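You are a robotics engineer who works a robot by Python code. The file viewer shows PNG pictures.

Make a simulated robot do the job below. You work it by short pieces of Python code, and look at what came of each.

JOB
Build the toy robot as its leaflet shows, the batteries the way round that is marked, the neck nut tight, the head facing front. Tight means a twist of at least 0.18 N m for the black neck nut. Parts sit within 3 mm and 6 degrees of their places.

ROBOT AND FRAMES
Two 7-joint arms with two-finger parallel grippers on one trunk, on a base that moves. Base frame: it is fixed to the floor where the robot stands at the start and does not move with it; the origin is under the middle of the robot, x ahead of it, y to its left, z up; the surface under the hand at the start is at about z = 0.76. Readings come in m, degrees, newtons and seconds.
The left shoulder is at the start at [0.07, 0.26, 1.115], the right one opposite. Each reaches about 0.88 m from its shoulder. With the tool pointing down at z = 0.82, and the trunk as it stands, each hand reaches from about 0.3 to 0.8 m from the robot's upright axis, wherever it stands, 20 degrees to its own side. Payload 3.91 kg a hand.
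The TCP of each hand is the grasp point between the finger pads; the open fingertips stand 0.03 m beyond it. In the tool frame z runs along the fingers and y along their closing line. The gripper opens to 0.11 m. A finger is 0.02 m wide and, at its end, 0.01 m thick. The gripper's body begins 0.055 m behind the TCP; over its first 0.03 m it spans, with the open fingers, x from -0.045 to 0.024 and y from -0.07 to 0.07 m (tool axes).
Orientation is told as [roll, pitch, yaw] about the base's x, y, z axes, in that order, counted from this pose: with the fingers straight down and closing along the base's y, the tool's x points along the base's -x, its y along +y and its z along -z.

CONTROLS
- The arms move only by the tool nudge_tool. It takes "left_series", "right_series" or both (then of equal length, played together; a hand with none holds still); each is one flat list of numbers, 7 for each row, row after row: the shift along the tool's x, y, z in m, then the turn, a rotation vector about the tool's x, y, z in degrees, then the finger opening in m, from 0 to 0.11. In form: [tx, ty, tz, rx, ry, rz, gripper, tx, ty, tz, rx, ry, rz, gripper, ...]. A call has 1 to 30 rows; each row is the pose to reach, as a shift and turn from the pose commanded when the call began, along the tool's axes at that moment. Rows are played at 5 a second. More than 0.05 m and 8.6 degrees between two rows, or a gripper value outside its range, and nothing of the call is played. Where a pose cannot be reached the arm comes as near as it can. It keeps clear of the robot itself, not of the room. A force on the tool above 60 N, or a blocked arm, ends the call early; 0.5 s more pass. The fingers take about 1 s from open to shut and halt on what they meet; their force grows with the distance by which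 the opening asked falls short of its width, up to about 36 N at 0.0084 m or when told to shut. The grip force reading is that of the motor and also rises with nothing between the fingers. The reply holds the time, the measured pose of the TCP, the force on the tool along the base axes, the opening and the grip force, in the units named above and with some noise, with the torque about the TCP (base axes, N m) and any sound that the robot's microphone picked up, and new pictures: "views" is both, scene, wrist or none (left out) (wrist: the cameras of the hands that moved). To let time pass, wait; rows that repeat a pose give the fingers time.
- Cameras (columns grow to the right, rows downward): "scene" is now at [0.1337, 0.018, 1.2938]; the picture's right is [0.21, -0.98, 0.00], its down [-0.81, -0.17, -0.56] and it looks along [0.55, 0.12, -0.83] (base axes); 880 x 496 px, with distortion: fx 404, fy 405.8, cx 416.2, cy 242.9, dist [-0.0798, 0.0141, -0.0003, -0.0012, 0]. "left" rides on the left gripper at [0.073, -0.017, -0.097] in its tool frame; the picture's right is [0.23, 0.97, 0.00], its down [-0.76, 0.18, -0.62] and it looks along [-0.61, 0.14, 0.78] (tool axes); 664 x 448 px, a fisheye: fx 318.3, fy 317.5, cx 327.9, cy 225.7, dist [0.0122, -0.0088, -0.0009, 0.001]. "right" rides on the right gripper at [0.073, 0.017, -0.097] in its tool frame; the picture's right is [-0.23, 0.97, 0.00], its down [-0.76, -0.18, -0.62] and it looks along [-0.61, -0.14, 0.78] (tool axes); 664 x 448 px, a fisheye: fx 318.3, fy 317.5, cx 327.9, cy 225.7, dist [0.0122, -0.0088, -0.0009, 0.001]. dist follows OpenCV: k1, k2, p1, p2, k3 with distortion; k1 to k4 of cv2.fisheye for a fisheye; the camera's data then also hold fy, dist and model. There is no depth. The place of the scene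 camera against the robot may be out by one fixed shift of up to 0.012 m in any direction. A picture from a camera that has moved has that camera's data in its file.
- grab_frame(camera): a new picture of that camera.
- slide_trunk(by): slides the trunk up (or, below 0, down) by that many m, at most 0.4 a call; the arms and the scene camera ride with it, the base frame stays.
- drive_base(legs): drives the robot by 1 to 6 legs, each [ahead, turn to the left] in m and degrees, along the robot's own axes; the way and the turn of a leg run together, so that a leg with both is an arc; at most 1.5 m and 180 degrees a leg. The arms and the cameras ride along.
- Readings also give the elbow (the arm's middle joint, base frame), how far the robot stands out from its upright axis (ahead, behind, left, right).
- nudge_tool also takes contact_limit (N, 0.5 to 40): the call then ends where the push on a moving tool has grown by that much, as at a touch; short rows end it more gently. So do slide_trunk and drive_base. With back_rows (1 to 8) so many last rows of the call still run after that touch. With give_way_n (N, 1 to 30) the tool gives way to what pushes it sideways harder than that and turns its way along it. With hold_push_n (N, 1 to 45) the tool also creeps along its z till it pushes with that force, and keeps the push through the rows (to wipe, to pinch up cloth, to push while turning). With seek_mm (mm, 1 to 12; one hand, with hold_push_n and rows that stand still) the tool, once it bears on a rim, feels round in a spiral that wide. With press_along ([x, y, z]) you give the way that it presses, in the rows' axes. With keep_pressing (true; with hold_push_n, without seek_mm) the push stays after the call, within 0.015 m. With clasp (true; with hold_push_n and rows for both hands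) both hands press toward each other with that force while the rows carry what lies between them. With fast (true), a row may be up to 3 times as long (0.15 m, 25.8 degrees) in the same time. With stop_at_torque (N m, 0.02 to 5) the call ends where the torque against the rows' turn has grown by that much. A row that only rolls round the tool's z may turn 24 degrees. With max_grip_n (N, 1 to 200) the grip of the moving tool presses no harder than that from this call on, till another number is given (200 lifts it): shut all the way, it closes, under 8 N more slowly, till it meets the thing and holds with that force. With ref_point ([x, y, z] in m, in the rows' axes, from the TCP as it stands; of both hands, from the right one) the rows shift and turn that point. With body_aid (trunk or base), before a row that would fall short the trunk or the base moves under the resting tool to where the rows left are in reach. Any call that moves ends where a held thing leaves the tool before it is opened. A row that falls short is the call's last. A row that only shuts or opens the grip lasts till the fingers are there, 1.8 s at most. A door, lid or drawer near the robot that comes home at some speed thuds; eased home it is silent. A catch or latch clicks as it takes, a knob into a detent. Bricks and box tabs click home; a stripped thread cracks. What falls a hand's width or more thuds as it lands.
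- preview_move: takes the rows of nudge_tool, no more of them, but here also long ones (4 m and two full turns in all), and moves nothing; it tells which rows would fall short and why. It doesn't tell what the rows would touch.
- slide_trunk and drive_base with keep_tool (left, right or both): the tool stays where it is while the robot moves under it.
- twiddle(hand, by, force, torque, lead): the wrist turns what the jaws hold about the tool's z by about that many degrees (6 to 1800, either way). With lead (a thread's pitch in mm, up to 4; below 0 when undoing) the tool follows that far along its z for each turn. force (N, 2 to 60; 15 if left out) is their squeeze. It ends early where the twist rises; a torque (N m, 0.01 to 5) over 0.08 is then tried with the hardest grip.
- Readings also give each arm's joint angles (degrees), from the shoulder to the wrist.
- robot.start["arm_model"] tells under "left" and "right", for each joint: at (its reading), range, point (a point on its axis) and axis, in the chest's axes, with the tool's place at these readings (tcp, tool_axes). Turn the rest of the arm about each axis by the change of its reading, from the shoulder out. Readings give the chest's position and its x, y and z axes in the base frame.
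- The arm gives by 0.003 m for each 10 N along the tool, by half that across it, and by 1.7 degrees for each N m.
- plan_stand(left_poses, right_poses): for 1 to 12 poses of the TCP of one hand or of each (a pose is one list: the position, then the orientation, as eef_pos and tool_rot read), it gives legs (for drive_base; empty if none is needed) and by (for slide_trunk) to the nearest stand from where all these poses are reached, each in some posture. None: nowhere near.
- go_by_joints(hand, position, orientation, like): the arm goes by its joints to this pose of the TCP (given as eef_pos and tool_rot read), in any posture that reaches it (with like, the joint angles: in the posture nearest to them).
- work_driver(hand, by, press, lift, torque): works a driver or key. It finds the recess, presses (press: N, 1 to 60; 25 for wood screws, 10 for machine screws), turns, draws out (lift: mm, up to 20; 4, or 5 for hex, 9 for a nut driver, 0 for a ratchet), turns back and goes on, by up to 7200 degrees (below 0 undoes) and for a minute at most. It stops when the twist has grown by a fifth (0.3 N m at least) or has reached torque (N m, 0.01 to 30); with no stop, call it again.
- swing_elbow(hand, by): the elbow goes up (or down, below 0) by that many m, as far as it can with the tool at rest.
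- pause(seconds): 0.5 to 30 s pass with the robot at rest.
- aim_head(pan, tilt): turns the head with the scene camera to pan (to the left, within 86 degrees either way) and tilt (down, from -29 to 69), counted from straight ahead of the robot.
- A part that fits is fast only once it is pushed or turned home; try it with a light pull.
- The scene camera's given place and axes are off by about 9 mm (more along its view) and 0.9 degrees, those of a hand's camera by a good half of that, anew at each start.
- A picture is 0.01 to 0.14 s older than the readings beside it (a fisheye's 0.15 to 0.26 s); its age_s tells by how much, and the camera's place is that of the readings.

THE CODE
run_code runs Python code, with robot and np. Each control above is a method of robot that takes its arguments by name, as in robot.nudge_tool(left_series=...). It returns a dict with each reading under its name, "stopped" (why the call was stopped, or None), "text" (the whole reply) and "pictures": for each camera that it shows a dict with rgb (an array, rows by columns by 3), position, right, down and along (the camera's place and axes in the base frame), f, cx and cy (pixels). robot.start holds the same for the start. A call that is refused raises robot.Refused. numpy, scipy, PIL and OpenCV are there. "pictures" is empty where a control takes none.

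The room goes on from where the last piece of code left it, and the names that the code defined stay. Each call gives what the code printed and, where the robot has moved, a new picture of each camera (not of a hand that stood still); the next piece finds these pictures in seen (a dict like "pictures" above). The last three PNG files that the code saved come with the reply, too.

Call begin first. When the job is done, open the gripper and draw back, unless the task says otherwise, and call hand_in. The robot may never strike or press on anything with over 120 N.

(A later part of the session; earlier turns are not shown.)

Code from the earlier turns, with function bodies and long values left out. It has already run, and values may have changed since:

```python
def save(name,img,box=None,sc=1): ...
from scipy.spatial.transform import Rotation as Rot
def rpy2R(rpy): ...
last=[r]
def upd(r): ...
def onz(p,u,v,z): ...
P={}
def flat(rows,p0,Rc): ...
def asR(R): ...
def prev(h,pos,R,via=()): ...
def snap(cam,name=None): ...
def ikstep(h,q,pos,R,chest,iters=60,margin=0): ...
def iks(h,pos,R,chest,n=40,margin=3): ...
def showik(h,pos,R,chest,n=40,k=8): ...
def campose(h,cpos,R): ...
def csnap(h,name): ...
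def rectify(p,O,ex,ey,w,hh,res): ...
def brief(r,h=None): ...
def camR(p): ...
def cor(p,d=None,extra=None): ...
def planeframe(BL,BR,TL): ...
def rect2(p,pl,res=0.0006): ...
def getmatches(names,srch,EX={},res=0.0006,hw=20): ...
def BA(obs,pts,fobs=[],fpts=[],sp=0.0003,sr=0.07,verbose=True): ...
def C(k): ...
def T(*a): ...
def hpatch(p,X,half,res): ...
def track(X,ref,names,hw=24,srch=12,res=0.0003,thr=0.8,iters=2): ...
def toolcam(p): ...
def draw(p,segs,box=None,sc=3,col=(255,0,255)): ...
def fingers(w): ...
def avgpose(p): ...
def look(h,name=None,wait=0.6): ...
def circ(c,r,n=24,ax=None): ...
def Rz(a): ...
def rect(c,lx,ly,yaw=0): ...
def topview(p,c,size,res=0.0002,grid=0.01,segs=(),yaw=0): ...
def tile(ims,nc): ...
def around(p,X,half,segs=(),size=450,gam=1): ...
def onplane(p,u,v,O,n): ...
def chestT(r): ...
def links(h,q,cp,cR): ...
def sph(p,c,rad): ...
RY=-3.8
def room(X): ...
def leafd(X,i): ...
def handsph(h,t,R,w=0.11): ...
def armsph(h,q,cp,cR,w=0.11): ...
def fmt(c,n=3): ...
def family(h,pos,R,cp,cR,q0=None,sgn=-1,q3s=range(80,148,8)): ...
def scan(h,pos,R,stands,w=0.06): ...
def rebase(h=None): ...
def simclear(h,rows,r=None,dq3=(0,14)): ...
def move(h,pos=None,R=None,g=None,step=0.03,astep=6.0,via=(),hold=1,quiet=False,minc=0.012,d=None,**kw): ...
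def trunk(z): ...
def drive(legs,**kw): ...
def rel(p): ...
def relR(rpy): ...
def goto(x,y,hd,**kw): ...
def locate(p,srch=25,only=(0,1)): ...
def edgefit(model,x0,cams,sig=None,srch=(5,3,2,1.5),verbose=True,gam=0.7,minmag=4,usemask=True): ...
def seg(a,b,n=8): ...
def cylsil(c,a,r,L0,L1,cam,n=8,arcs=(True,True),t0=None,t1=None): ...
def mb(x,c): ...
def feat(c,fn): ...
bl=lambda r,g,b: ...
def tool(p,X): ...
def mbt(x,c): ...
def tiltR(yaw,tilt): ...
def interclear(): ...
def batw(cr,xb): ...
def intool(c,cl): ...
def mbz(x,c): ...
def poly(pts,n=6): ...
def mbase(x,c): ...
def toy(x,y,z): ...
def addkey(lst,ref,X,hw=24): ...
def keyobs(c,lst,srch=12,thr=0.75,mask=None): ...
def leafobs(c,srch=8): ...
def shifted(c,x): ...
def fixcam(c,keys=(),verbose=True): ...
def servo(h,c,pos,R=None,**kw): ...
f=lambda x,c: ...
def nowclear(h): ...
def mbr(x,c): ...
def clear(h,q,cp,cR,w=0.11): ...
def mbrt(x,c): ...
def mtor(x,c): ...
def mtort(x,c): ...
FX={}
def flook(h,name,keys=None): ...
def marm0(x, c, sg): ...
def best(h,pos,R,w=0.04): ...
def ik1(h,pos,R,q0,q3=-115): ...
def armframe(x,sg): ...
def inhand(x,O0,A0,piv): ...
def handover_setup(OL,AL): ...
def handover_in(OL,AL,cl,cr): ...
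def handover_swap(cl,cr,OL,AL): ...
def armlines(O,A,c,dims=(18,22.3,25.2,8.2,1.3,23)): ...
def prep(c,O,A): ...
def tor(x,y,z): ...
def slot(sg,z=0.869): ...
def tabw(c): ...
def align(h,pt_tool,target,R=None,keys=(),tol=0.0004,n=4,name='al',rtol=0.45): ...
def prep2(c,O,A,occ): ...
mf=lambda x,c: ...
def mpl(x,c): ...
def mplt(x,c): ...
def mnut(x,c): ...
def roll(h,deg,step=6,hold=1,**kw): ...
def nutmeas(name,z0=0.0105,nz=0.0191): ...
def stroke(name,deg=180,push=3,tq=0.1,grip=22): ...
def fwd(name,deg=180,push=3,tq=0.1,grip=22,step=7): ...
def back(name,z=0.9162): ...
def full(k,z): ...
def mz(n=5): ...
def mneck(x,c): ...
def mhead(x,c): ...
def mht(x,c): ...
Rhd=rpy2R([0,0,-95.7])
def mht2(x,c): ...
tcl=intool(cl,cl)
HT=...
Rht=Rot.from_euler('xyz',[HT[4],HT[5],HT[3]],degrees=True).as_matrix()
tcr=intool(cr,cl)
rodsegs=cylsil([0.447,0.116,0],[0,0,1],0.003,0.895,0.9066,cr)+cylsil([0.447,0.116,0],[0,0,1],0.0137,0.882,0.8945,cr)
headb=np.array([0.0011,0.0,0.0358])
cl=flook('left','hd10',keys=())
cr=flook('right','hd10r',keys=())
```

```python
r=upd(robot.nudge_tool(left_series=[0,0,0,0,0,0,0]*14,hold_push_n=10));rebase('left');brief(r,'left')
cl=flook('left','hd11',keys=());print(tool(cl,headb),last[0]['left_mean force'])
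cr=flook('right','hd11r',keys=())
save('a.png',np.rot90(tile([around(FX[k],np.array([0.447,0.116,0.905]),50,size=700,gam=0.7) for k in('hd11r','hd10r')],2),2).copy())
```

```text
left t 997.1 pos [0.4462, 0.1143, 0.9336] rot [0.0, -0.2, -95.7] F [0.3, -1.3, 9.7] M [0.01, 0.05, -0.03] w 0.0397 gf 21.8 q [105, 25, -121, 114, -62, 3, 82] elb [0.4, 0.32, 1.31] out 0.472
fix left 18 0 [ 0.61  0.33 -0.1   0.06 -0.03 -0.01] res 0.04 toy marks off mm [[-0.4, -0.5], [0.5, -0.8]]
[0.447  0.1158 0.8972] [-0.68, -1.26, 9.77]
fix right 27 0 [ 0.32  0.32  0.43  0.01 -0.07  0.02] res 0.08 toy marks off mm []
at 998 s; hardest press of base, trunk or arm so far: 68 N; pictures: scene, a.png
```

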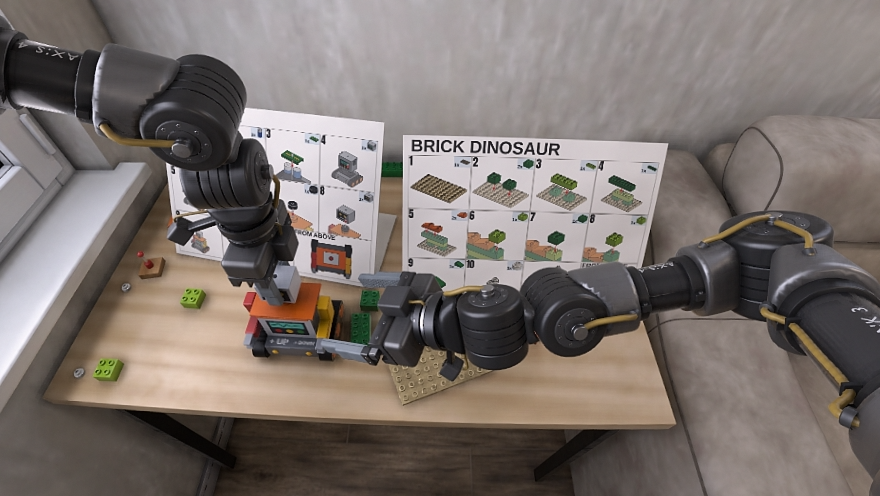

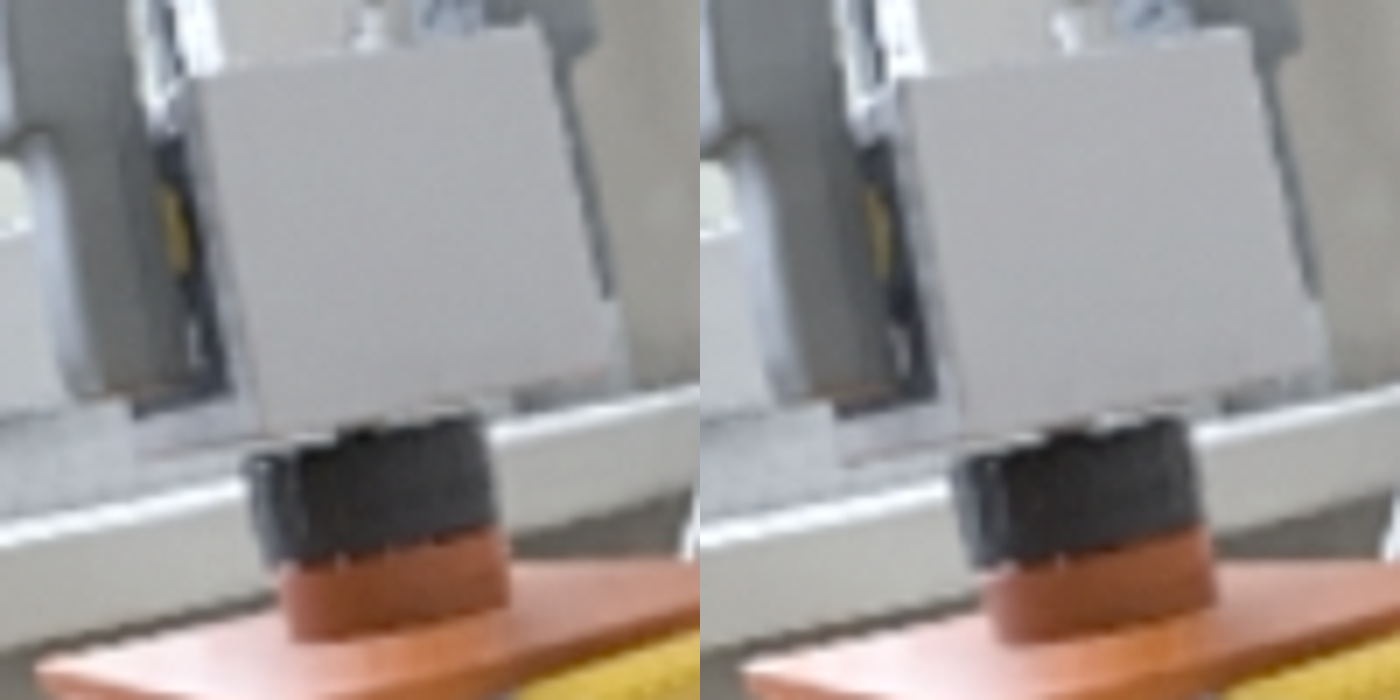

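```python
r=upd(robot.nudge_tool(left_series=[0,0,0,0,0,0,0]*12,hold_push_n=18));rebase('left');brief(r,'left')
cl=flook('left','hd12',keys=());print(tool(cl,headb),last[0]['left_mean force'])
for i in range(12):
    F=last[0]['left_mean force'][2]
    dz=0.002 if F>8 else (0.001 if F>3 else 0.0004)
    move('left',d=[0,0,dz],quiet=True,hold=1)
    r=upd(robot.pause(seconds=0.6));print(dz,r['left_eef_pos'],r['left_mean force'],[l for l in r['text'].split('\n') if 'heard' in l])
    if r['left_mean force'][2]<-1.5 or r['left_eef_pos'][2]>0.9350: break
cl=flook('left','hd13',keys=());print(tool(cl,headb),last[0]['left_mean force'])
```

```text
left t 1000.9 pos [0.4462, 0.1143, 0.9335] rot [0.1, -0.1, -95.7] F [-1.5, 0.2, 16.3] M [0.07, 0.09, 0.01] w 0.0397 gf 22.2 q [105, 25, -121, 114, -62, 3, 82] elb [0.4, 0.32, 1.31] out 0.472
fix left 18 0 [ 0.52  0.31 -0.12  0.05 -0.02 -0.01] res 0.03 toy marks off mm [[-0.4, -0.5], [0.6, -0.9]]
[0.4469 0.1158 0.8972] [-0.65, -0.26, 16.05]
0.002 [0.4462, 0.1143, 0.9335] [-0.99, -1.25, 11.3] []
0.002 [0.4462, 0.1143, 0.9335] [-0.73, -2.21, 6.29] []
0.001 [0.4462, 0.1143, 0.9335] [-0.94, -2.31, 4.16] []
0.001 [0.4462, 0.1142, 0.9335] [1.47, -0.43, 5.24] []
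0.001 [0.4462, 0.1144, 0.9335] [-0.29, -2.91, -0.18] []
0.0004 [0.4462, 0.1144, 0.9335] [-0.48, -2.97, -0.25] []
0.0004 [0.4463, 0.1144, 0.9335] [-0.23, -2.81, -0.02] []
0.0004 [0.4462, 0.1144, 0.9335] [0.22, -1.7, -3.43] []
fix left 18 0 [ 0.87  0.02 -0.79  0.01 -0.01  0.  ] res 0.04 toy marks off mm [[-0.3, -0.2], [0.6, -0.5]]
[0.4468 0.116  0.8971] [0.19, -1.71, -3.26]
at 1011 s; hardest press of base, trunk or arm so far: 68 N; pictures: scene
```

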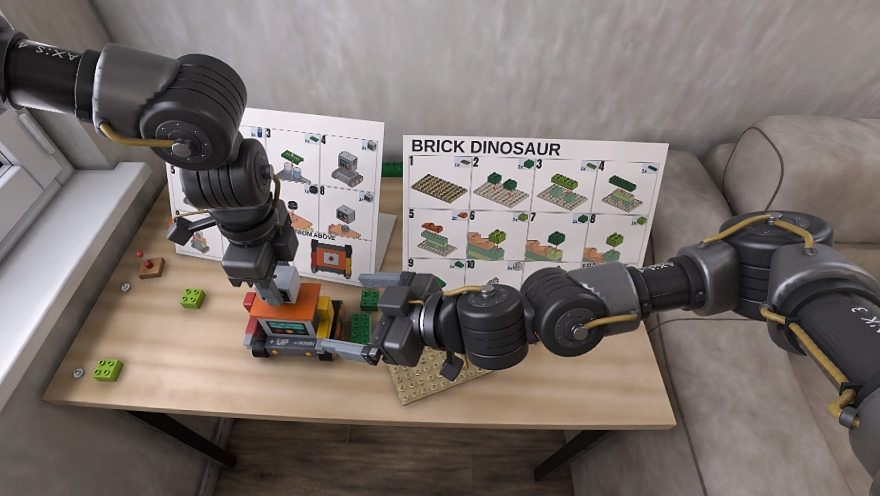

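```python
move('left',d=[0,0,-0.0012],quiet=True,hold=2)
print(upd(robot.pause(seconds=0.6))['left_mean force'])
move('left',g=0.05,hold=2,quiet=True)
move('left',g=0.065,hold=2,quiet=True)
move('left',d=[0,0,0.05],step=0.01)
cl=flook('left','hd14',keys=());cr=flook('right','hd14r',keys=())
HP=edgefit(mhead,[0.447,0.116,0.9335,-5.7,0.0409,0.0527,0.0036],[cl],sig=[1,1,0.001,100,1e-3,1e-3,1e-4])
save('a.png',tile([around(cl,HP[:3],120,mhead(HP,cl),size=700,gam=0.9),np.rot90(around(cr,np.array([0.447,0.116,0.905]),70,size=700,gam=0.7),2)],2))
```

```text
[-0.69, -2.8, -0.11]
left t 1015.9 pos [0.446, 0.1156, 0.9823] rot [-0.2, -0.1, -95.7] F [0.2, 0.0, -0.3] M [0.0, 0.0, 0.02] w 0.0649 gf 0.0 q [111, 26, -118, 117, -66, 9, 83] elb [0.39, 0.33, 1.34] out 0.479
fix left 28 0 [ 0.07 -0.45 -0.14  0.   -0.02 -0.  ] res 0.06 toy marks off mm [[-0.3, -0.4], [0.8, -0.7]]
fix right 26 0 [ 0.88 -0.76  0.4   0.01 -0.06 -0.01] res 0.06 toy marks off mm []
fit [ 0.447   0.1153  0.9334 -5.3312  0.0398  0.0501  0.0036] n 51 med px 0.13
at 1017 s; hardest press of base, trunk or arm so far: 68 N; pictures: scene, left, a.png
```

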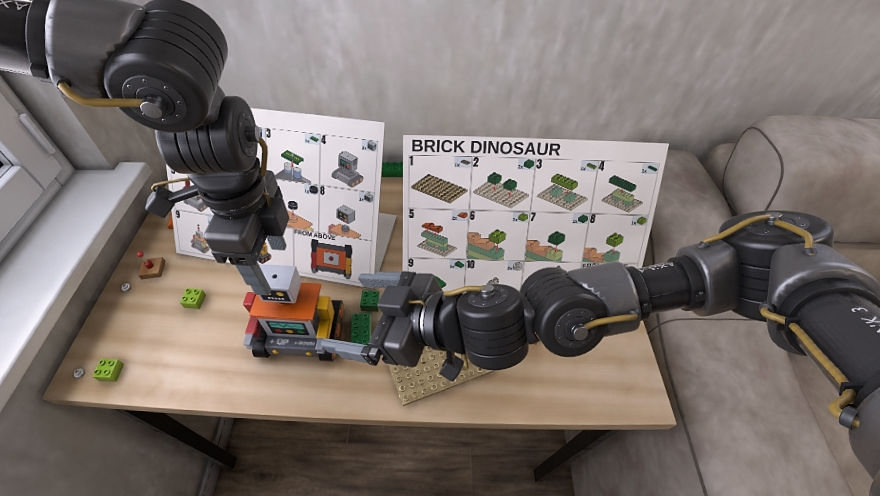

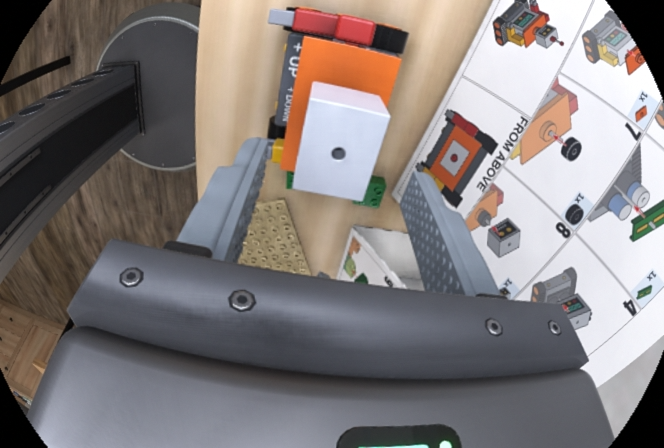

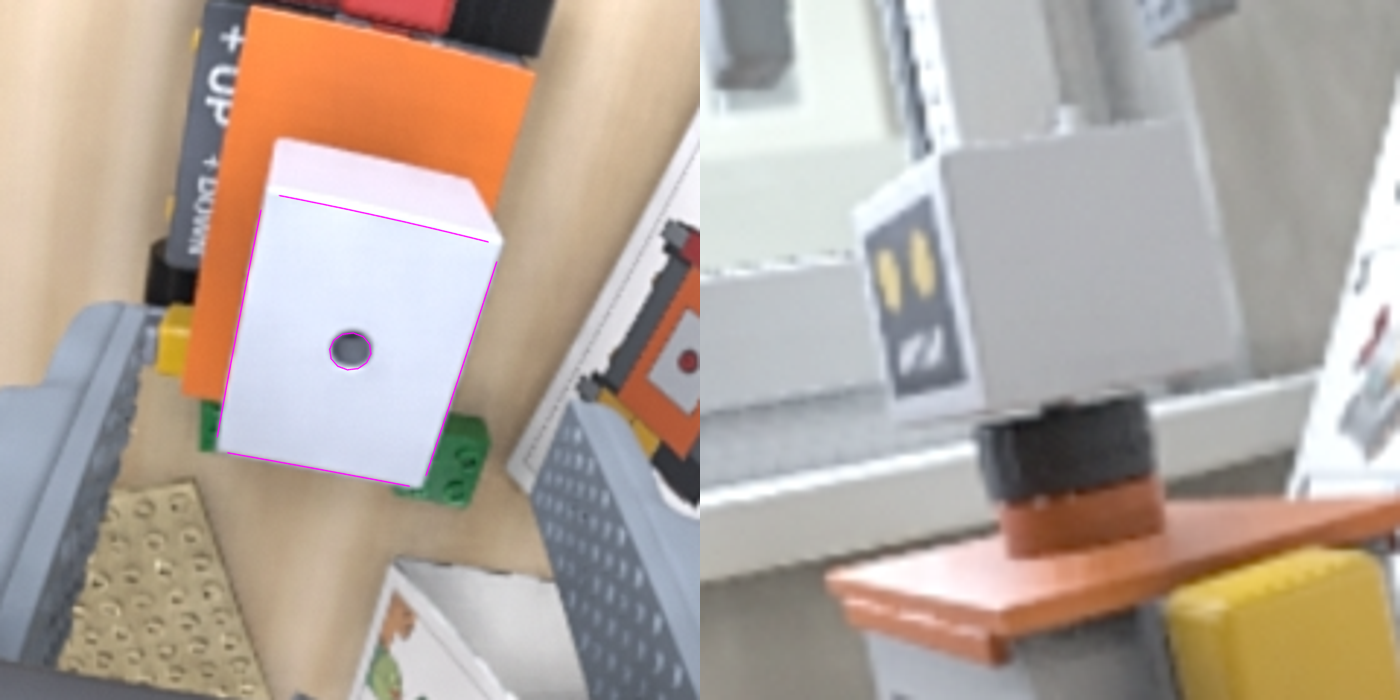

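```python
AN=np.array([0.589,0.4394,0.795])
save('a.png',tile([around(C(k),AN,32,size=400,gam=0.7) for k in['lv0','lv1','lw3','la8','g3']]+[around(cor(look('scene','s40')),AN,25,size=400)],3))
cur=last[0]['robot x, y, heading']
for yaw in(0,-20,-45,-70,-100):
    print('yaw',yaw);scan('left',np.array([0.589,0.4394,0.822]),rpy2R([0,0,yaw]),[(*cur,1.23),(*cur,1.15),(0.05,-0.065,-1.5,1.2)],w=0.03)
save('b.png',np.rot90(tile([P['lf3']['rgb'][0:110,290:470],P['lf2']['rgb'][0:110,420:600]],2),2).copy(),sc=5)
```

```text
yaw 0
(-0.0236, -0.0631, -1.5, 1.23) 
     [  79.   38. -105.   38.  -69.   11.   95.] sill/hand -15 toyleaf/hand 41 left/hand 52
     [  84.   38. -120.   44.  -61.   20.  104.] sill/hand -15 toyleaf/hand 41 left/hand 52
     [  87.   37. -132.   49.  -53.   25.  112.] sill/hand -15 toyleaf/hand 41 left/hand 52
     [  91.   36. -145.   53.  -42.   30.  122.] sill/hand -15 toyleaf/hand 41 left/hand 52
(-0.0236, -0.0631, -1.5, 1.15) 
     [  88.   43. -105.   48.  -77.   10.   99.] sill/hand -15 toyleaf/hand 41 left/hand 52
     [  94.   42. -120.   53.  -69.   18.  105.] sill/hand -15 toyleaf/hand 41 left/hand 52
     [  98.   41. -132.   57.  -61.   24.  112.] sill/hand -15 toyleaf/hand 41 left/hand 52
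     [ 102.   38. -145.   61.  -51.   30.  120.] sill/hand -15 toyleaf/hand 41 left/hand 52
(0.05, -0.065, -1.5, 1.2) 
     [  84.   55. -105.   74.  -70.    2.  111.] sill/hand -15 left/elbow 20 toyleaf/hand 41
     [  92.   54. -120.   76.  -62.    8.  115.] sill/hand -15 left/elbow 25 toyleaf/hand 41
     [  97.   52. -132.   78.  -55.   12.  119.] sill/hand -15 left/elbow 31 toyleaf/hand 41
     [ 103.   48. -145.   79.  -46.   16.  125.] sill/hand -15 toyleaf/hand 41 left/elbow 43
yaw -20
(-0.0236, -0.0631, -1.5, 1.23) 
     [  79.   38. -105.   38.  -69.   11.   75.] sill/hand -15 toyleaf/hand 47 left/hand 55
     [  84.   38. -120.   44.  -61.   20.   84.] sill/hand -15 toyleaf/hand 47 left/hand 55
     [  87.   37. -132.   49.  -53.   25.   92.] sill/hand -15 toyleaf/hand 47 left/hand 55
     [  91.   36. -145.   53.  -42.   30.  102.] sill/hand -15 toyleaf/hand 47 left/hand 55
(-0.0236, -0.0631, -1.5, 1.15) 
     [  88.   43. -105.   48.  -77.   10.   79.] sill/hand -15 toyleaf/hand 47 left/hand 55
     [  94.   42. -120.   53.  -69.   18.   85.] sill/hand -15 toyleaf/hand 47 left/hand 55
     [  98.   41. -132.   57.  -61.   24.   92.] sill/hand -15 toyleaf/hand 47 left/hand 55
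     [ 102.   38. -145.   61.  -51.   30.  100.] sill/hand -15 toyleaf/hand 47 left/hand 54
(0.05, -0.065, -1.5, 1.2) 
     [  84.   55. -105.   74.  -70.    2.   91.] sill/hand -15 left/elbow 20 toyleaf/hand 47
     [  92.   54. -120.   76.  -62.    8.   95.] sill/hand -15 left/elbow 25 toyleaf/hand 47
     [  97.   52. -132.   78.  -55.   12.   99.] sill/hand -15 left/elbow 31 toyleaf/hand 47
     [ 103.   48. -145.   79.  -46.   16.  105.] sill/hand -15 left/elbow 43 toyleaf/hand 47
yaw -45
(-0.0236, -0.0631, -1.5, 1.23) 
     [  79.   38. -105.   38.  -69.   11.   50.] sill/hand -15 toyleaf/hand 55 left/hand 63
     [  84.   38. -120.   44.  -61.   20.   59.] sill/hand -15 toyleaf/hand 55 left/hand 63
     [  87.   37. -132.   49.  -53.   25.   67.] sill/hand -15 toyleaf/hand 55 left/hand 63
     [  91.   36. -145.   53.  -42.   30.   77.] sill/hand -15 toyleaf/hand 55 left/hand 63
(-0.0236, -0.0631, -1.5, 1.15) 
     [  88.   43. -105.   48.  -77.   10.   54.] sill/hand -15 toyleaf/hand 55 left/hand 63
     [  94.   42. -120.   53.  -69.   18.   60.] sill/hand -15 toyleaf/hand 55 left/hand 63
     [  98.   41. -132.   57.  -61.   24.   67.] sill/hand -15 toyleaf/hand 55 left/hand 63
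     [ 102.   38. -145.   61.  -51.   30.   75.] sill/hand -15 toyleaf/hand 55 left/hand 63
(0.05, -0.065, -1.5, 1.2) none
yaw -70
(-0.0236, -0.0631, -1.5, 1.23) 
     [  79.   38. -105.   38.  -69.   11.   25.] sill/hand -7 left/cam 38 toyleaf/hand 41
     [  84.   38. -120.   44.  -61.   20.   34.] sill/hand -7 left/cam 38 toyleaf/hand 41
     [  87.   37. -132.   49.  -53.   25.   42.] sill/hand -7 left/cam 38 toyleaf/hand 41
     [  91.   36. -145.   53.  -42.   30.   52.] sill/hand -7 left/cam 38 toyleaf/hand 41
(-0.0236, -0.0631, -1.5, 1.15) none
(0.05, -0.065, -1.5, 1.2) 
     [  84.   55. -105.   74.  -70.    2.   41.] sill/hand -7 left/elbow 20 toyleaf/hand 41
     [  92.   54. -120.   76.  -62.    8.   45.] sill/hand -7 left/elbow 25 toyleaf/hand 41
     [  97.   52. -132.   78.  -55.   12.   49.] sill/hand -7 left/elbow 31 toyleaf/hand 41
     [ 103.   48. -145.   79.  -46.   16.   55.] sill/hand -7 left/cam 38 toyleaf/hand 41
yaw -100
(-0.0236, -0.0631, -1.5, 1.23) 
     [  79.   38. -105.   38.  -69.   11.   -5.] sill/hand 5 left/cam 23 toyleaf/hand 36
     [  84.   38. -120.   44.  -61.   20.    4.] sill/hand 5 left/cam 23 toyleaf/hand 36
     [  87.   37. -132.   49.  -53.   25.   12.] sill/hand 5 left/cam 23 toyleaf/hand 36
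     [  91.   36. -145.   53.  -42.   30.   22.] sill/hand 5 left/cam 23 toyleaf/hand 36
(-0.0236, -0.0631, -1.5, 1.15) 
     [  88.   43. -105.   48.  -77.   10.   -1.] sill/hand 5 left/cam 23 toyleaf/hand 36
     [  94.   42. -120.   53.  -69.   18.    5.] sill/hand 5 left/cam 23 toyleaf/hand 36
     [  98.   41. -132.   57.  -61.   24.   12.] sill/hand 5 left/cam 23 toyleaf/hand 36
     [ 102.   38. -145.   61.  -51.   30.   20.] sill/hand 5 left/cam 23 toyleaf/hand 36
(0.05, -0.065, -1.5, 1.2) 
     [  84.   55. -105.   74.  -70.    2.   11.] sill/hand 5 left/elbow 20 toyleaf/hand 36
     [  92.   54. -120.   76.  -62.    8.   15.] sill/hand 5 left/cam 23 toyleaf/hand 36
     [  97.   52. -132.   78.  -55.   12.   19.] sill/hand 5 left/cam 23 toyleaf/hand 36
     [ 103.   48. -145.   79.  -46.   16.   25.] sill/hand 5 left/cam 23 toyleaf/hand 36
at 1018 s; hardest press of base, trunk or arm so far: 68 N; pictures: scene, a.png, b.png
```

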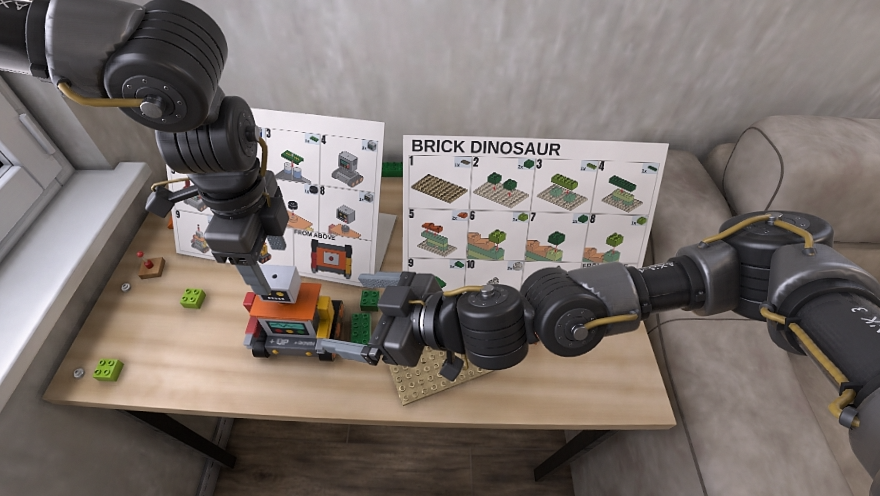

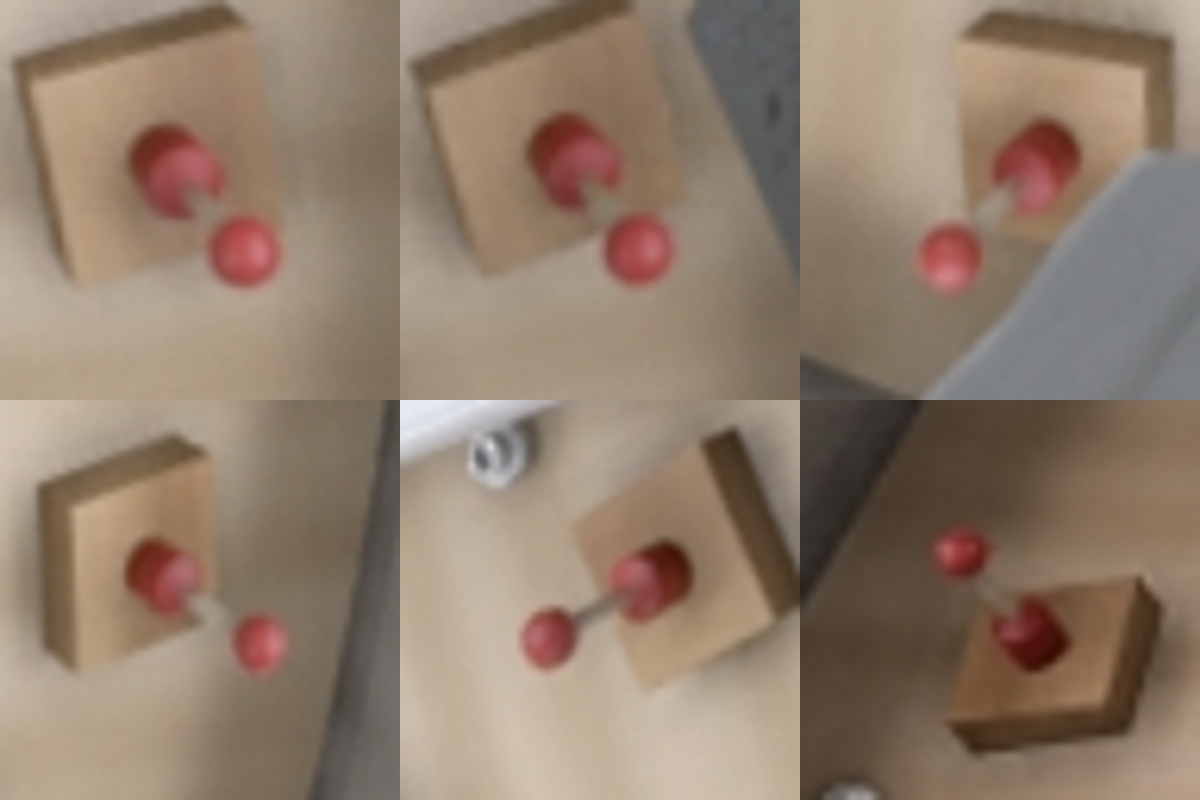

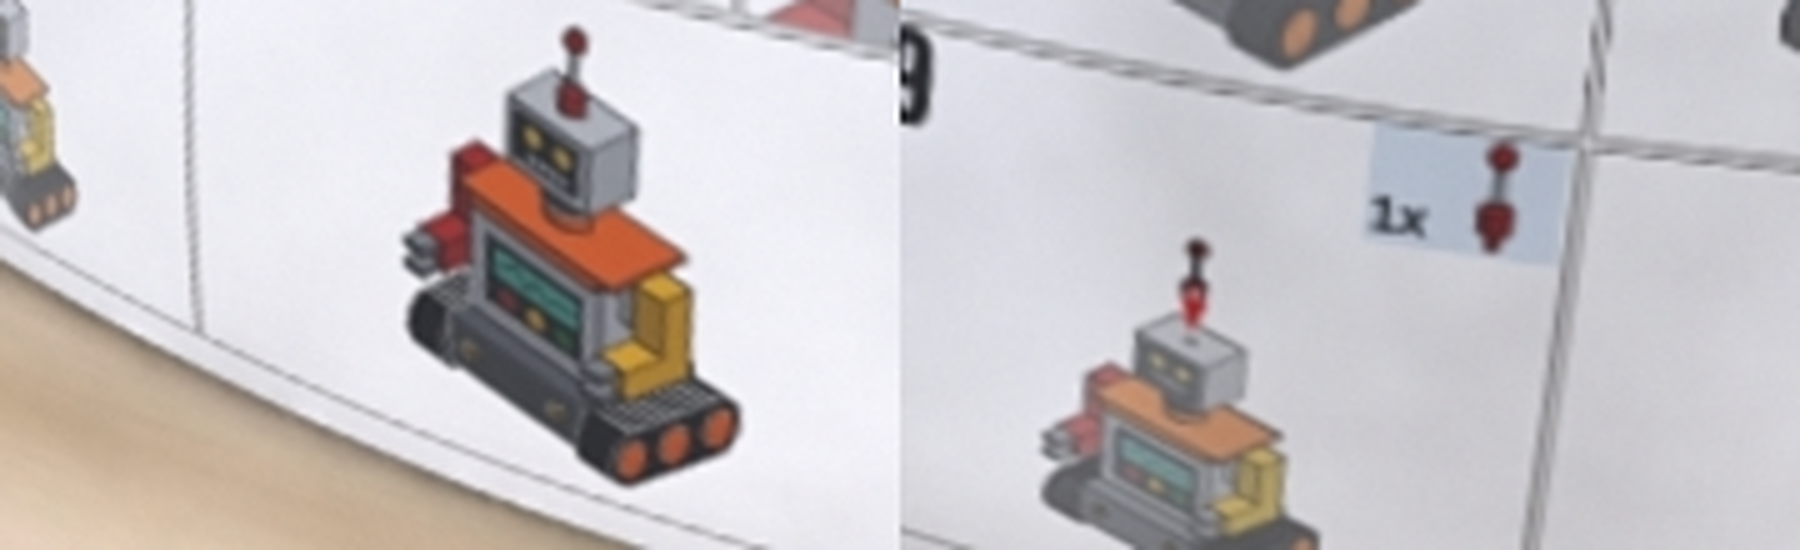

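```python
def sph(c,r,cam,n=16):
    c=np.array(c,float);d=cam['position']-c;d/=np.linalg.norm(d);e1=np.cross(d,[0.3,0.2,1]);e1/=np.linalg.norm(e1);e2=np.cross(d,e1);a=np.linspace(0,2*np.pi,n+1)
    return c+r*(np.cos(a)[:,None]*e1+np.sin(a)[:,None]*e2)
def mant(x,c):
    # x,y,zblock,ztop,rcyl,zball,rball
    d=c['position']-np.array([x[0],x[1],0]);a0=np.arctan2(d[1],d[0]);an=np.linspace(-1.4,1.4,9)
    ring=lambda r,z,a:np.stack([x[0]+r*np.cos(a),x[1]+r*np.sin(a),np.full(len(a),z)],1)
    return cylsil([x[0],x[1],0],[0,0,1],x[4],x[2],x[3],c,n=4,arcs=(True,False))+[ring(x[4],x[3],a0+np.pi+np.linspace(-1.5,-0.5,4)),ring(x[4],x[3],a0+np.pi+np.linspace(0.5,1.5,4)),sph([x[0],x[1],x[5]],x[6],c)]
cams=[C(k) for k in['lv0','lv1','lw3','la8','g3']]
AF=edgefit(mant,[0.589,0.4394,0.772,0.786,0.0065,0.8135,0.005],cams,usemask=False,srch=(3,2,1.5))
save('a.png',tile([around(c,AN,25,mant(AF,c),size=350,gam=0.7) for c in cams],5))
tip=np.array([AF[0],AF[1],0.7775])
for yaw,lean in[(-94,12),(-94,16),(-94,20),(-94,25),(-80,20),(-65,25)]:
    R=rpy2R([0,-lean,yaw+180])@np.diag([-1,-1,1.]);p=tip-0.03*R[:,2]
    print(yaw,lean,R[:,2].round(2),R[:,0].round(2));scan('left',p,R,[(*cur,1.23)],w=0.03)
```

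```text
fit [0.5892 0.4394 0.7752 0.7855 0.0068 0.8129 0.0055] n 197 med px 0.18
-94 12 [ 0.01  0.21 -0.98] [0.07 0.98 0.21]
(-0.0236, -0.0631, -1.5, 1.23) 
     [  78.   37. -105.   47.  -69.   -4.   10.] sill/cam 13 toyleaf/hand 20 left/cam 54
     [  83.   36. -120.   51.  -62.    5.   17.] sill/cam 13 toyleaf/hand 20 left/cam 54
     [  86.   35. -132.   54.  -56.   11.   24.] sill/cam 13 toyleaf/hand 20 left/cam 54
     [  90.   32. -145.   57.  -47.   17.   32.] sill/cam 13 toyleaf/hand 20 left/cam 54
-94 16 [ 0.02  0.27 -0.96] [0.07 0.96 0.28]
(-0.0236, -0.0631, -1.5, 1.23) 
     [  78.   37. -105.   49.  -70.   -9.   12.] sill/cam 16 toyleaf/hand 17 left/cam 64
     [  83.   35. -120.   52.  -64.    0.   20.] sill/cam 16 toyleaf/hand 17 left/cam 64
     [  86.   33. -132.   55.  -58.    7.   26.] sill/cam 16 toyleaf/hand 17 left/cam 64
     [  90.   31. -145.   58.  -49.   13.   34.] sill/cam 16 toyleaf/hand 17 left/cam 64
-94 20 [ 0.02  0.34 -0.94] [0.07 0.94 0.34]
(-0.0236, -0.0631, -1.5, 1.23) 
     [  77.   36. -105.   50.  -71.  -13.   15.] toyleaf/hand 14 sill/cam 19 left/cam 75
     [  82.   34. -120.   53.  -65.   -4.   22.] toyleaf/hand 14 sill/cam 19 left/cam 75
     [  86.   32. -132.   56.  -60.    3.   28.] toyleaf/hand 14 sill/cam 19 left/cam 75
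     [  90.   29. -145.   59.  -52.    9.   36.] toyleaf/hand 14 sill/cam 20 left/cam 74
-94 25 [ 0.03  0.42 -0.91] [0.06 0.9  0.42]
(-0.0236, -0.0631, -1.5, 1.23) 
     [  77.   34. -105.   50.  -73.  -19.   17.] toyleaf/hand 11 sill/cam 26 left/cam 88
     [  82.   32. -120.   53.  -68.   -9.   24.] toyleaf/hand 11 sill/cam 26 left/cam 88
     [  85.   30. -132.   56.  -62.   -2.   30.] toyleaf/hand 11 sill/cam 26 left/cam 88
     [  89.   27. -145.   59.  -55.    5.   38.] toyleaf/hand 11 sill/cam 26 left/cam 88
-80 20 [-0.06  0.34 -0.94] [-0.16  0.93  0.34]
(-0.0236, -0.0631, -1.5, 1.23) 
     [  76.   29. -105.   36.  -75.   -8.   21.] toyleaf/hand 5 sill/cam 21 left/cam 79
     [  80.   29. -120.   40.  -70.    2.   29.] toyleaf/hand 5 sill/cam 21 left/cam 79
     [  83.   27. -132.   44.  -64.   10.   36.] toyleaf/hand 5 sill/cam 21 left/cam 79
     [  87.   25. -145.   49.  -56.   17.   44.] toyleaf/hand 5 sill/cam 21 left/cam 79
-65 25 [-0.18  0.38 -0.91] [-0.38  0.82  0.42]
(-0.0236, -0.0631, -1.5, 1.23) none
at 1018 s; hardest press of base, trunk or arm so far: 68 N; pictures: a.png
```

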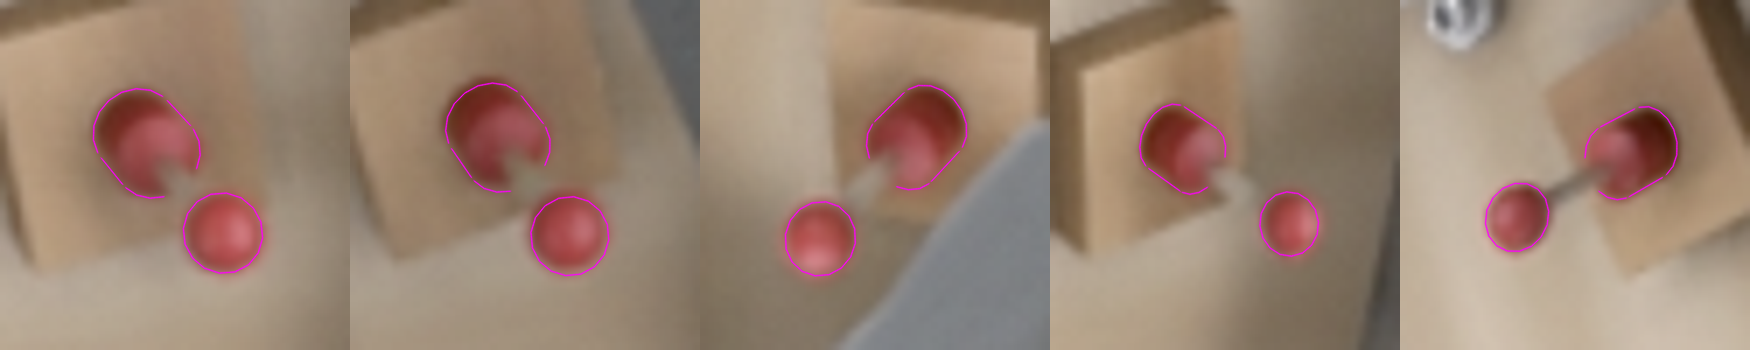

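```python
tip=np.array([AF[0],AF[1],0.779])
def Rlean(yaw,lean,roll=0): return rpy2R([roll,-lean,yaw+180])@np.diag([-1,-1,1.])
for yaw,lean in[(-100,15),(-108,15),(-115,15),(-108,20),(-120,20),(-135,15)]:
    R=Rlean(yaw,lean);p=tip-0.03*R[:,2]
    fam=family('left',p,R,np.array([cur[0],cur[1],1.23]),Rz(cur[2]),q3s=(120,))
    for q in fam: print(yaw,lean,q.round(0),fmt(clear('left',q,np.array([cur[0],cur[1],1.23]),Rz(cur[2]),0.03)))
Wr=lambda a:np.array(a,float)@Rz(RY).T
sill=[seg(Wr([0.2,0.515,0.885]),Wr([0.765,0.515,0.885]),30),seg(Wr([0.2,0.515,0.83]),Wr([0.765,0.515,0.83]),30),seg(Wr([0.765,0.515,0.885]),Wr([0.765,0.6,0.885]),5)]
ims=[draw(c,sill,(0,0,664,448),1.2) for c in(C('lv0'),C('lw3'),C('g3'),cor(P['s40']))]
save('a.png',tile(ims,2))
```

```text
-108 15 [  84.   39. -120.   59.  -60.   -2.    8.] sill/cam 17 toyleaf/hand 28 left/cam 58
-115 15 [  84.   41. -120.   62.  -58.   -4.    2.] sill/hand 16 toyleaf/hand 27 left/cam 58
-120 20 [  84.   42. -120.   68.  -57.  -12.    1.] sill/hand 19 toyleaf/hand 27 left/cam 70
-135 15 [  85.   45. -120.   68.  -52.   -6.  -17.] sill/hand -2 toyleaf/hand 27 left/cam 60
at 1018 s; hardest press of base, trunk or arm so far: 68 N; pictures: a.png
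```

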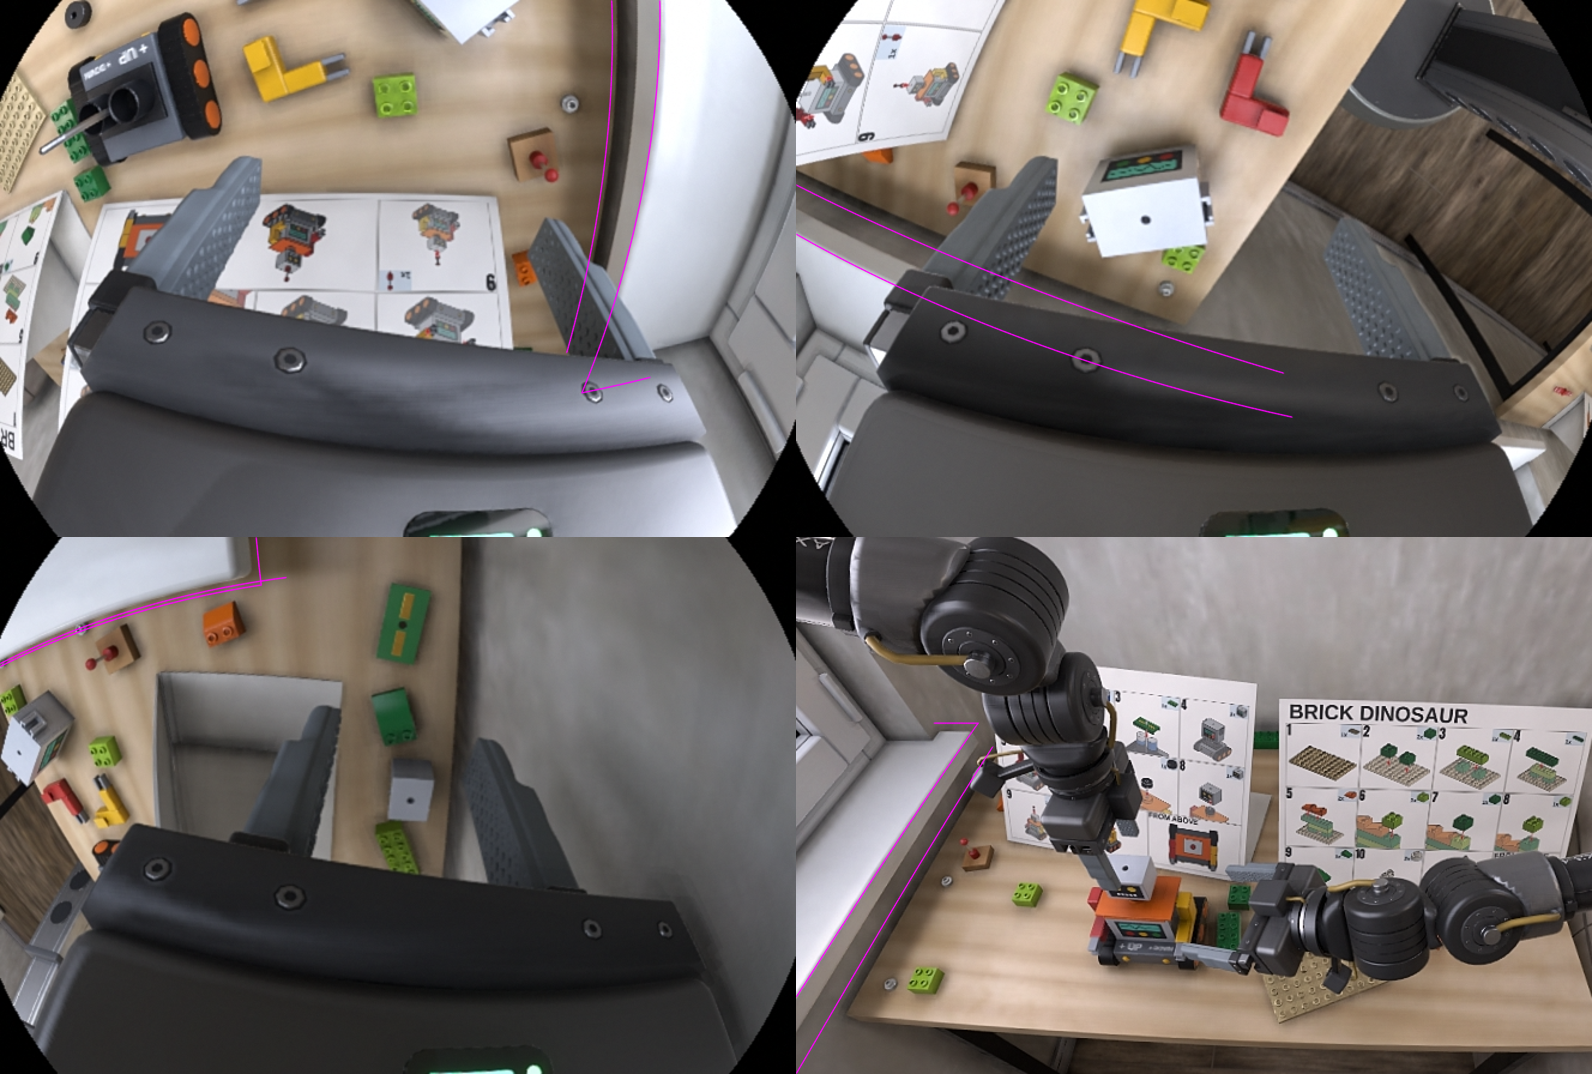

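```python
Ra=Rlean(-110,16)
pa=lambda z,x=AF:np.array([x[0],x[1],z])-0.03*Ra[:,2]
move('left',[0.45,0.14,1.01],quiet=True)
move('left',[0.555,0.385,0.96],Ra,g=0.034,via=[([0.49,0.25,1.01],Rlean(-102,8))])
nowclear('left')
c0=flook('left','an0',keys=())
move('left',pa(0.845),Ra,step=0.012,contact_limit=6)
nowclear('left')
c1=flook('left','an1',keys=())
x=edgefit(mant,AF,[c0,c1],sig=[1,1,1e-3,1e-3,1e-3,1e-3,1e-3],srch=(3,2,1.5),usemask=False)
save('a.png',tile([around(c,AN,45,mant(x,c),size=600,gam=0.7) for c in (c0,c1)],2))
```

```text
left t 1021.6 pos [0.5569, 0.3866, 0.9519] rot [-0.4, 16.1, -110.2] F [0.0, -1.7, 0.8] M [-0.03, 0.02, -0.02] w 0.0346 gf 0.0 q [108, 42, -130, 86, -70, 0, 23] elb [0.35, 0.42, 1.3] out 0.58
   now sill/hand 82 left/elbow 84 toyleaf/hand 105 back/hand 342
fix left 7 0 [-0.17 -0.34 -0.71  0.01  0.   -0.01] res 0.03 toy marks off mm []
  (pred clearance 21 mm sill/hand, ik True)
left t 1026.9 pos [0.5873, 0.4319, 0.8662] rot [-0.4, 16.1, -110.2] F [-0.3, -0.3, -1.0] M [0.01, 0.02, 0.02] w 0.0346 gf 0.1 q [93, 41, -124, 66, -64, -1, 9] elb [0.36, 0.41, 1.22] out 0.581
   now sill/hand 19 toyleaf/hand 52 left/cam 60 back/hand 316
no features
fit [0.5897 0.4394 0.7719 0.7855 0.0071 0.8101 0.0056] n 80 med px 0.16
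at 1027 s; hardest press of base, trunk or arm so far: 68 N; pictures: scene, left, a.png
```

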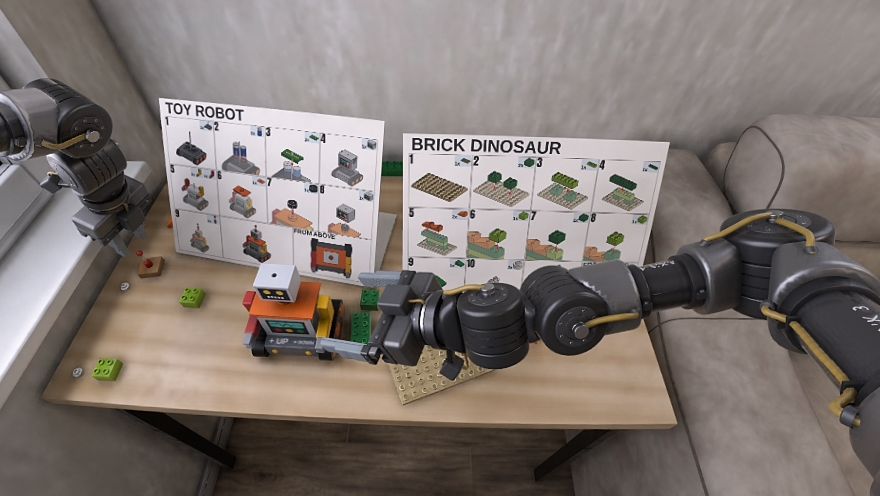

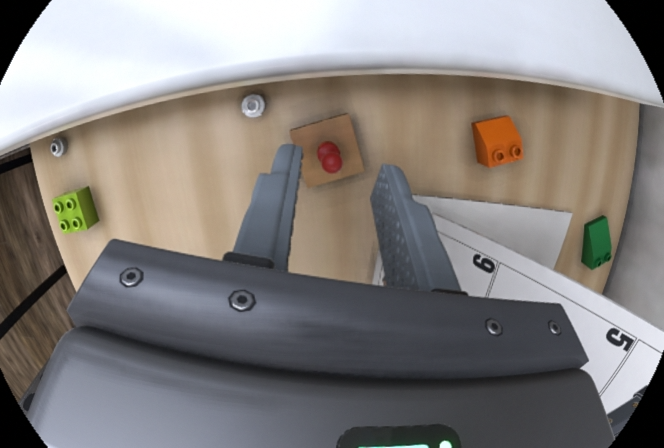

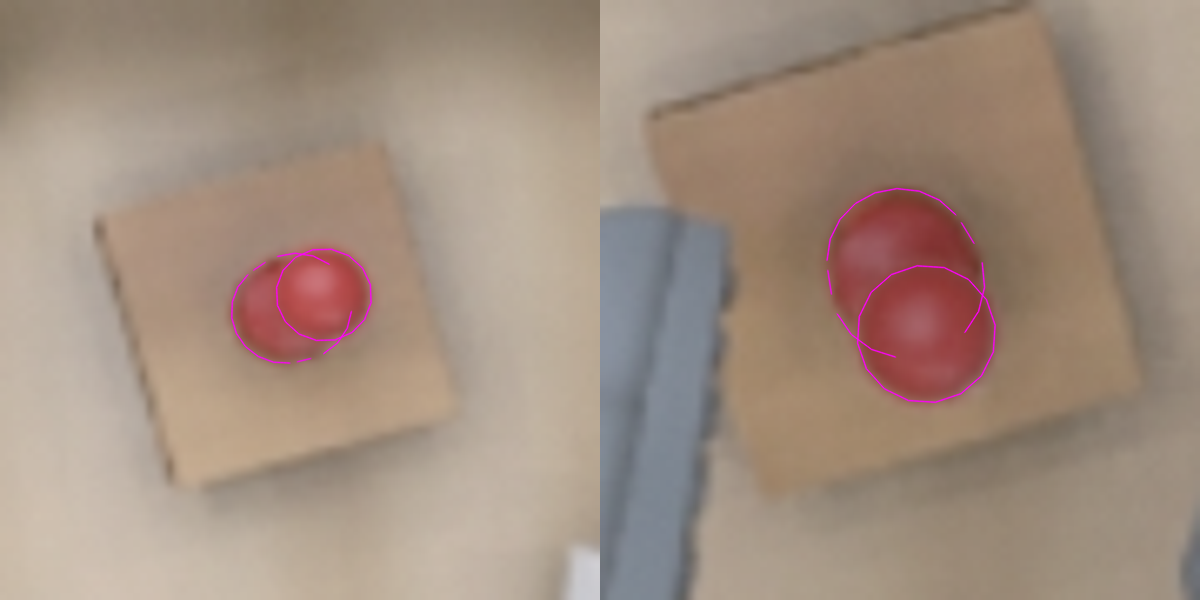

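```python
rebase('left')
def mblk(x,c): return poly(rect(x[:3],x[4],x[4],x[3]),6)
cs=[C(k) for k in['lv0','lv1','la8','g3']]+[c0,c1]
# corners from the latest view
print([onz(c1,*uv,0.774).round(4) for uv in[(291,130),(349,113),(365,171),(309,187)]])
q=[onz(c1,*uv,0.774) for uv in[(291,130),(349,113),(365,171),(309,187)]];e=q[1]-q[0]
BK=edgefit(mblk,[0.5895,0.4394,0.774,np.degrees(np.arctan2(e[1],e[0])),np.linalg.norm(e)],cs,srch=(2.5,2,1.5))
AF2=edgefit(mant,[0.5895,0.4394,BK[2],0.786,0.007,0.8129,0.0055],cs+[C('lw3')],sig=[1,1,3e-4,1,1,1,1],usemask=False,srch=(2,1.5))
save('a.png',tile([around(c,AN,45,mblk(BK,c)+mant(AF2,c),size=400,gam=0.7) for c in cs],3))
```

```text
[array([0.5687, 0.4573, 0.774 ]), array([0.6067, 0.4627, 0.774 ]), array([0.6125, 0.4232, 0.774 ]), array([0.5742, 0.4179, 0.774 ])]
fit [0.5893 0.4397 0.774  8.326  0.0397] n 147 med px 0.25
fit [0.5894 0.4396 0.7751 0.7851 0.007  0.8126 0.0055] n 269 med px 0.27
at 1027 s; hardest press of base, trunk or arm so far: 68 N; pictures: a.png
```

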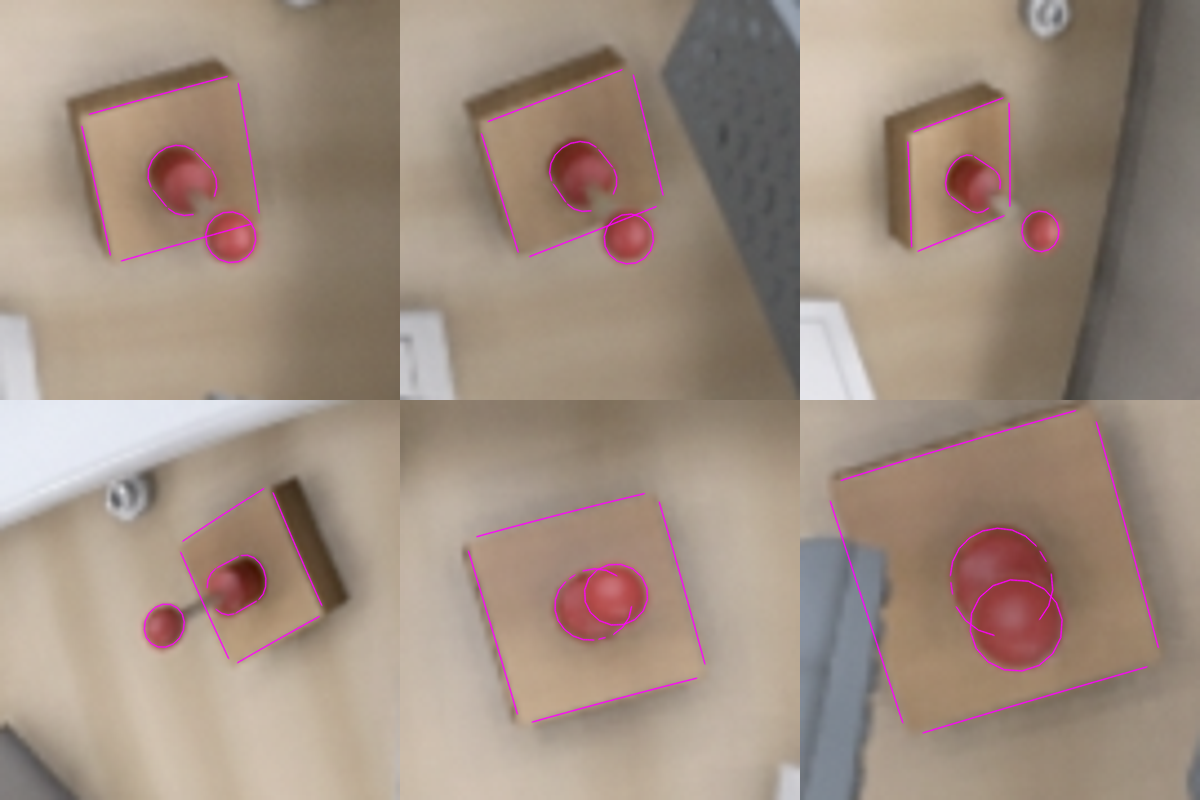

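```python
AF2[2]=0.774;AF2[3]=0.786
tipt=np.array([-0.002,0,0.03])
def antfit(c,x0):
    x=edgefit(lambda x,c:mant([x[0],x[1],*x0[2:]],c),x0[:2],[c],srch=(3,2,1.5),usemask=False)
    print('axis in tool at tip height',(np.array([*x,0.778])-c['pt'])@c['Rt'],'tool',c['pt']);return np.r_[x,x0[2:]]
x=antfit(c1,AF2)
servo('left',c1,np.array([x[0],x[1],0.792])-Ra@tipt,Ra,step=0.006,contact_limit=5,hold=2)
c2=cor(look('left','an2'));x=antfit(c2,AF2);nowclear('left')
save('a.png',around(c2,AN,80,mant(x,c2),size=640,gam=0.7))
```

```text
fit [0.5896 0.4399] n 39 med px 0.12
axis in tool at tip height [-0.0172 -0.0005  0.0868] tool [0.588  0.4324 0.8662]
  (pred clearance 20 mm sill/hand, ik True)
left t 1029.8 pos [0.5863, 0.433, 0.8227] rot [0.2, 15.7, -110.2] F [0.0, 0.6, 0.1] M [0.0, 0.02, 0.01] w 0.0346 gf 0.0 q [87, 40, -123, 61, -59, -2, 7] elb [0.36, 0.41, 1.19] out 0.585
fit [0.5891 0.4384] n 38 med px 0.29
axis in tool at tip height [-0.0069  0.0004  0.0443] tool [0.5867 0.4336 0.8225]
   now sill/hand 20 toyleaf/hand 34 left/cam 57 back/hand 317
at 1030 s; hardest press of base, trunk or arm so far: 68 N; pictures: scene, left, a.png
```

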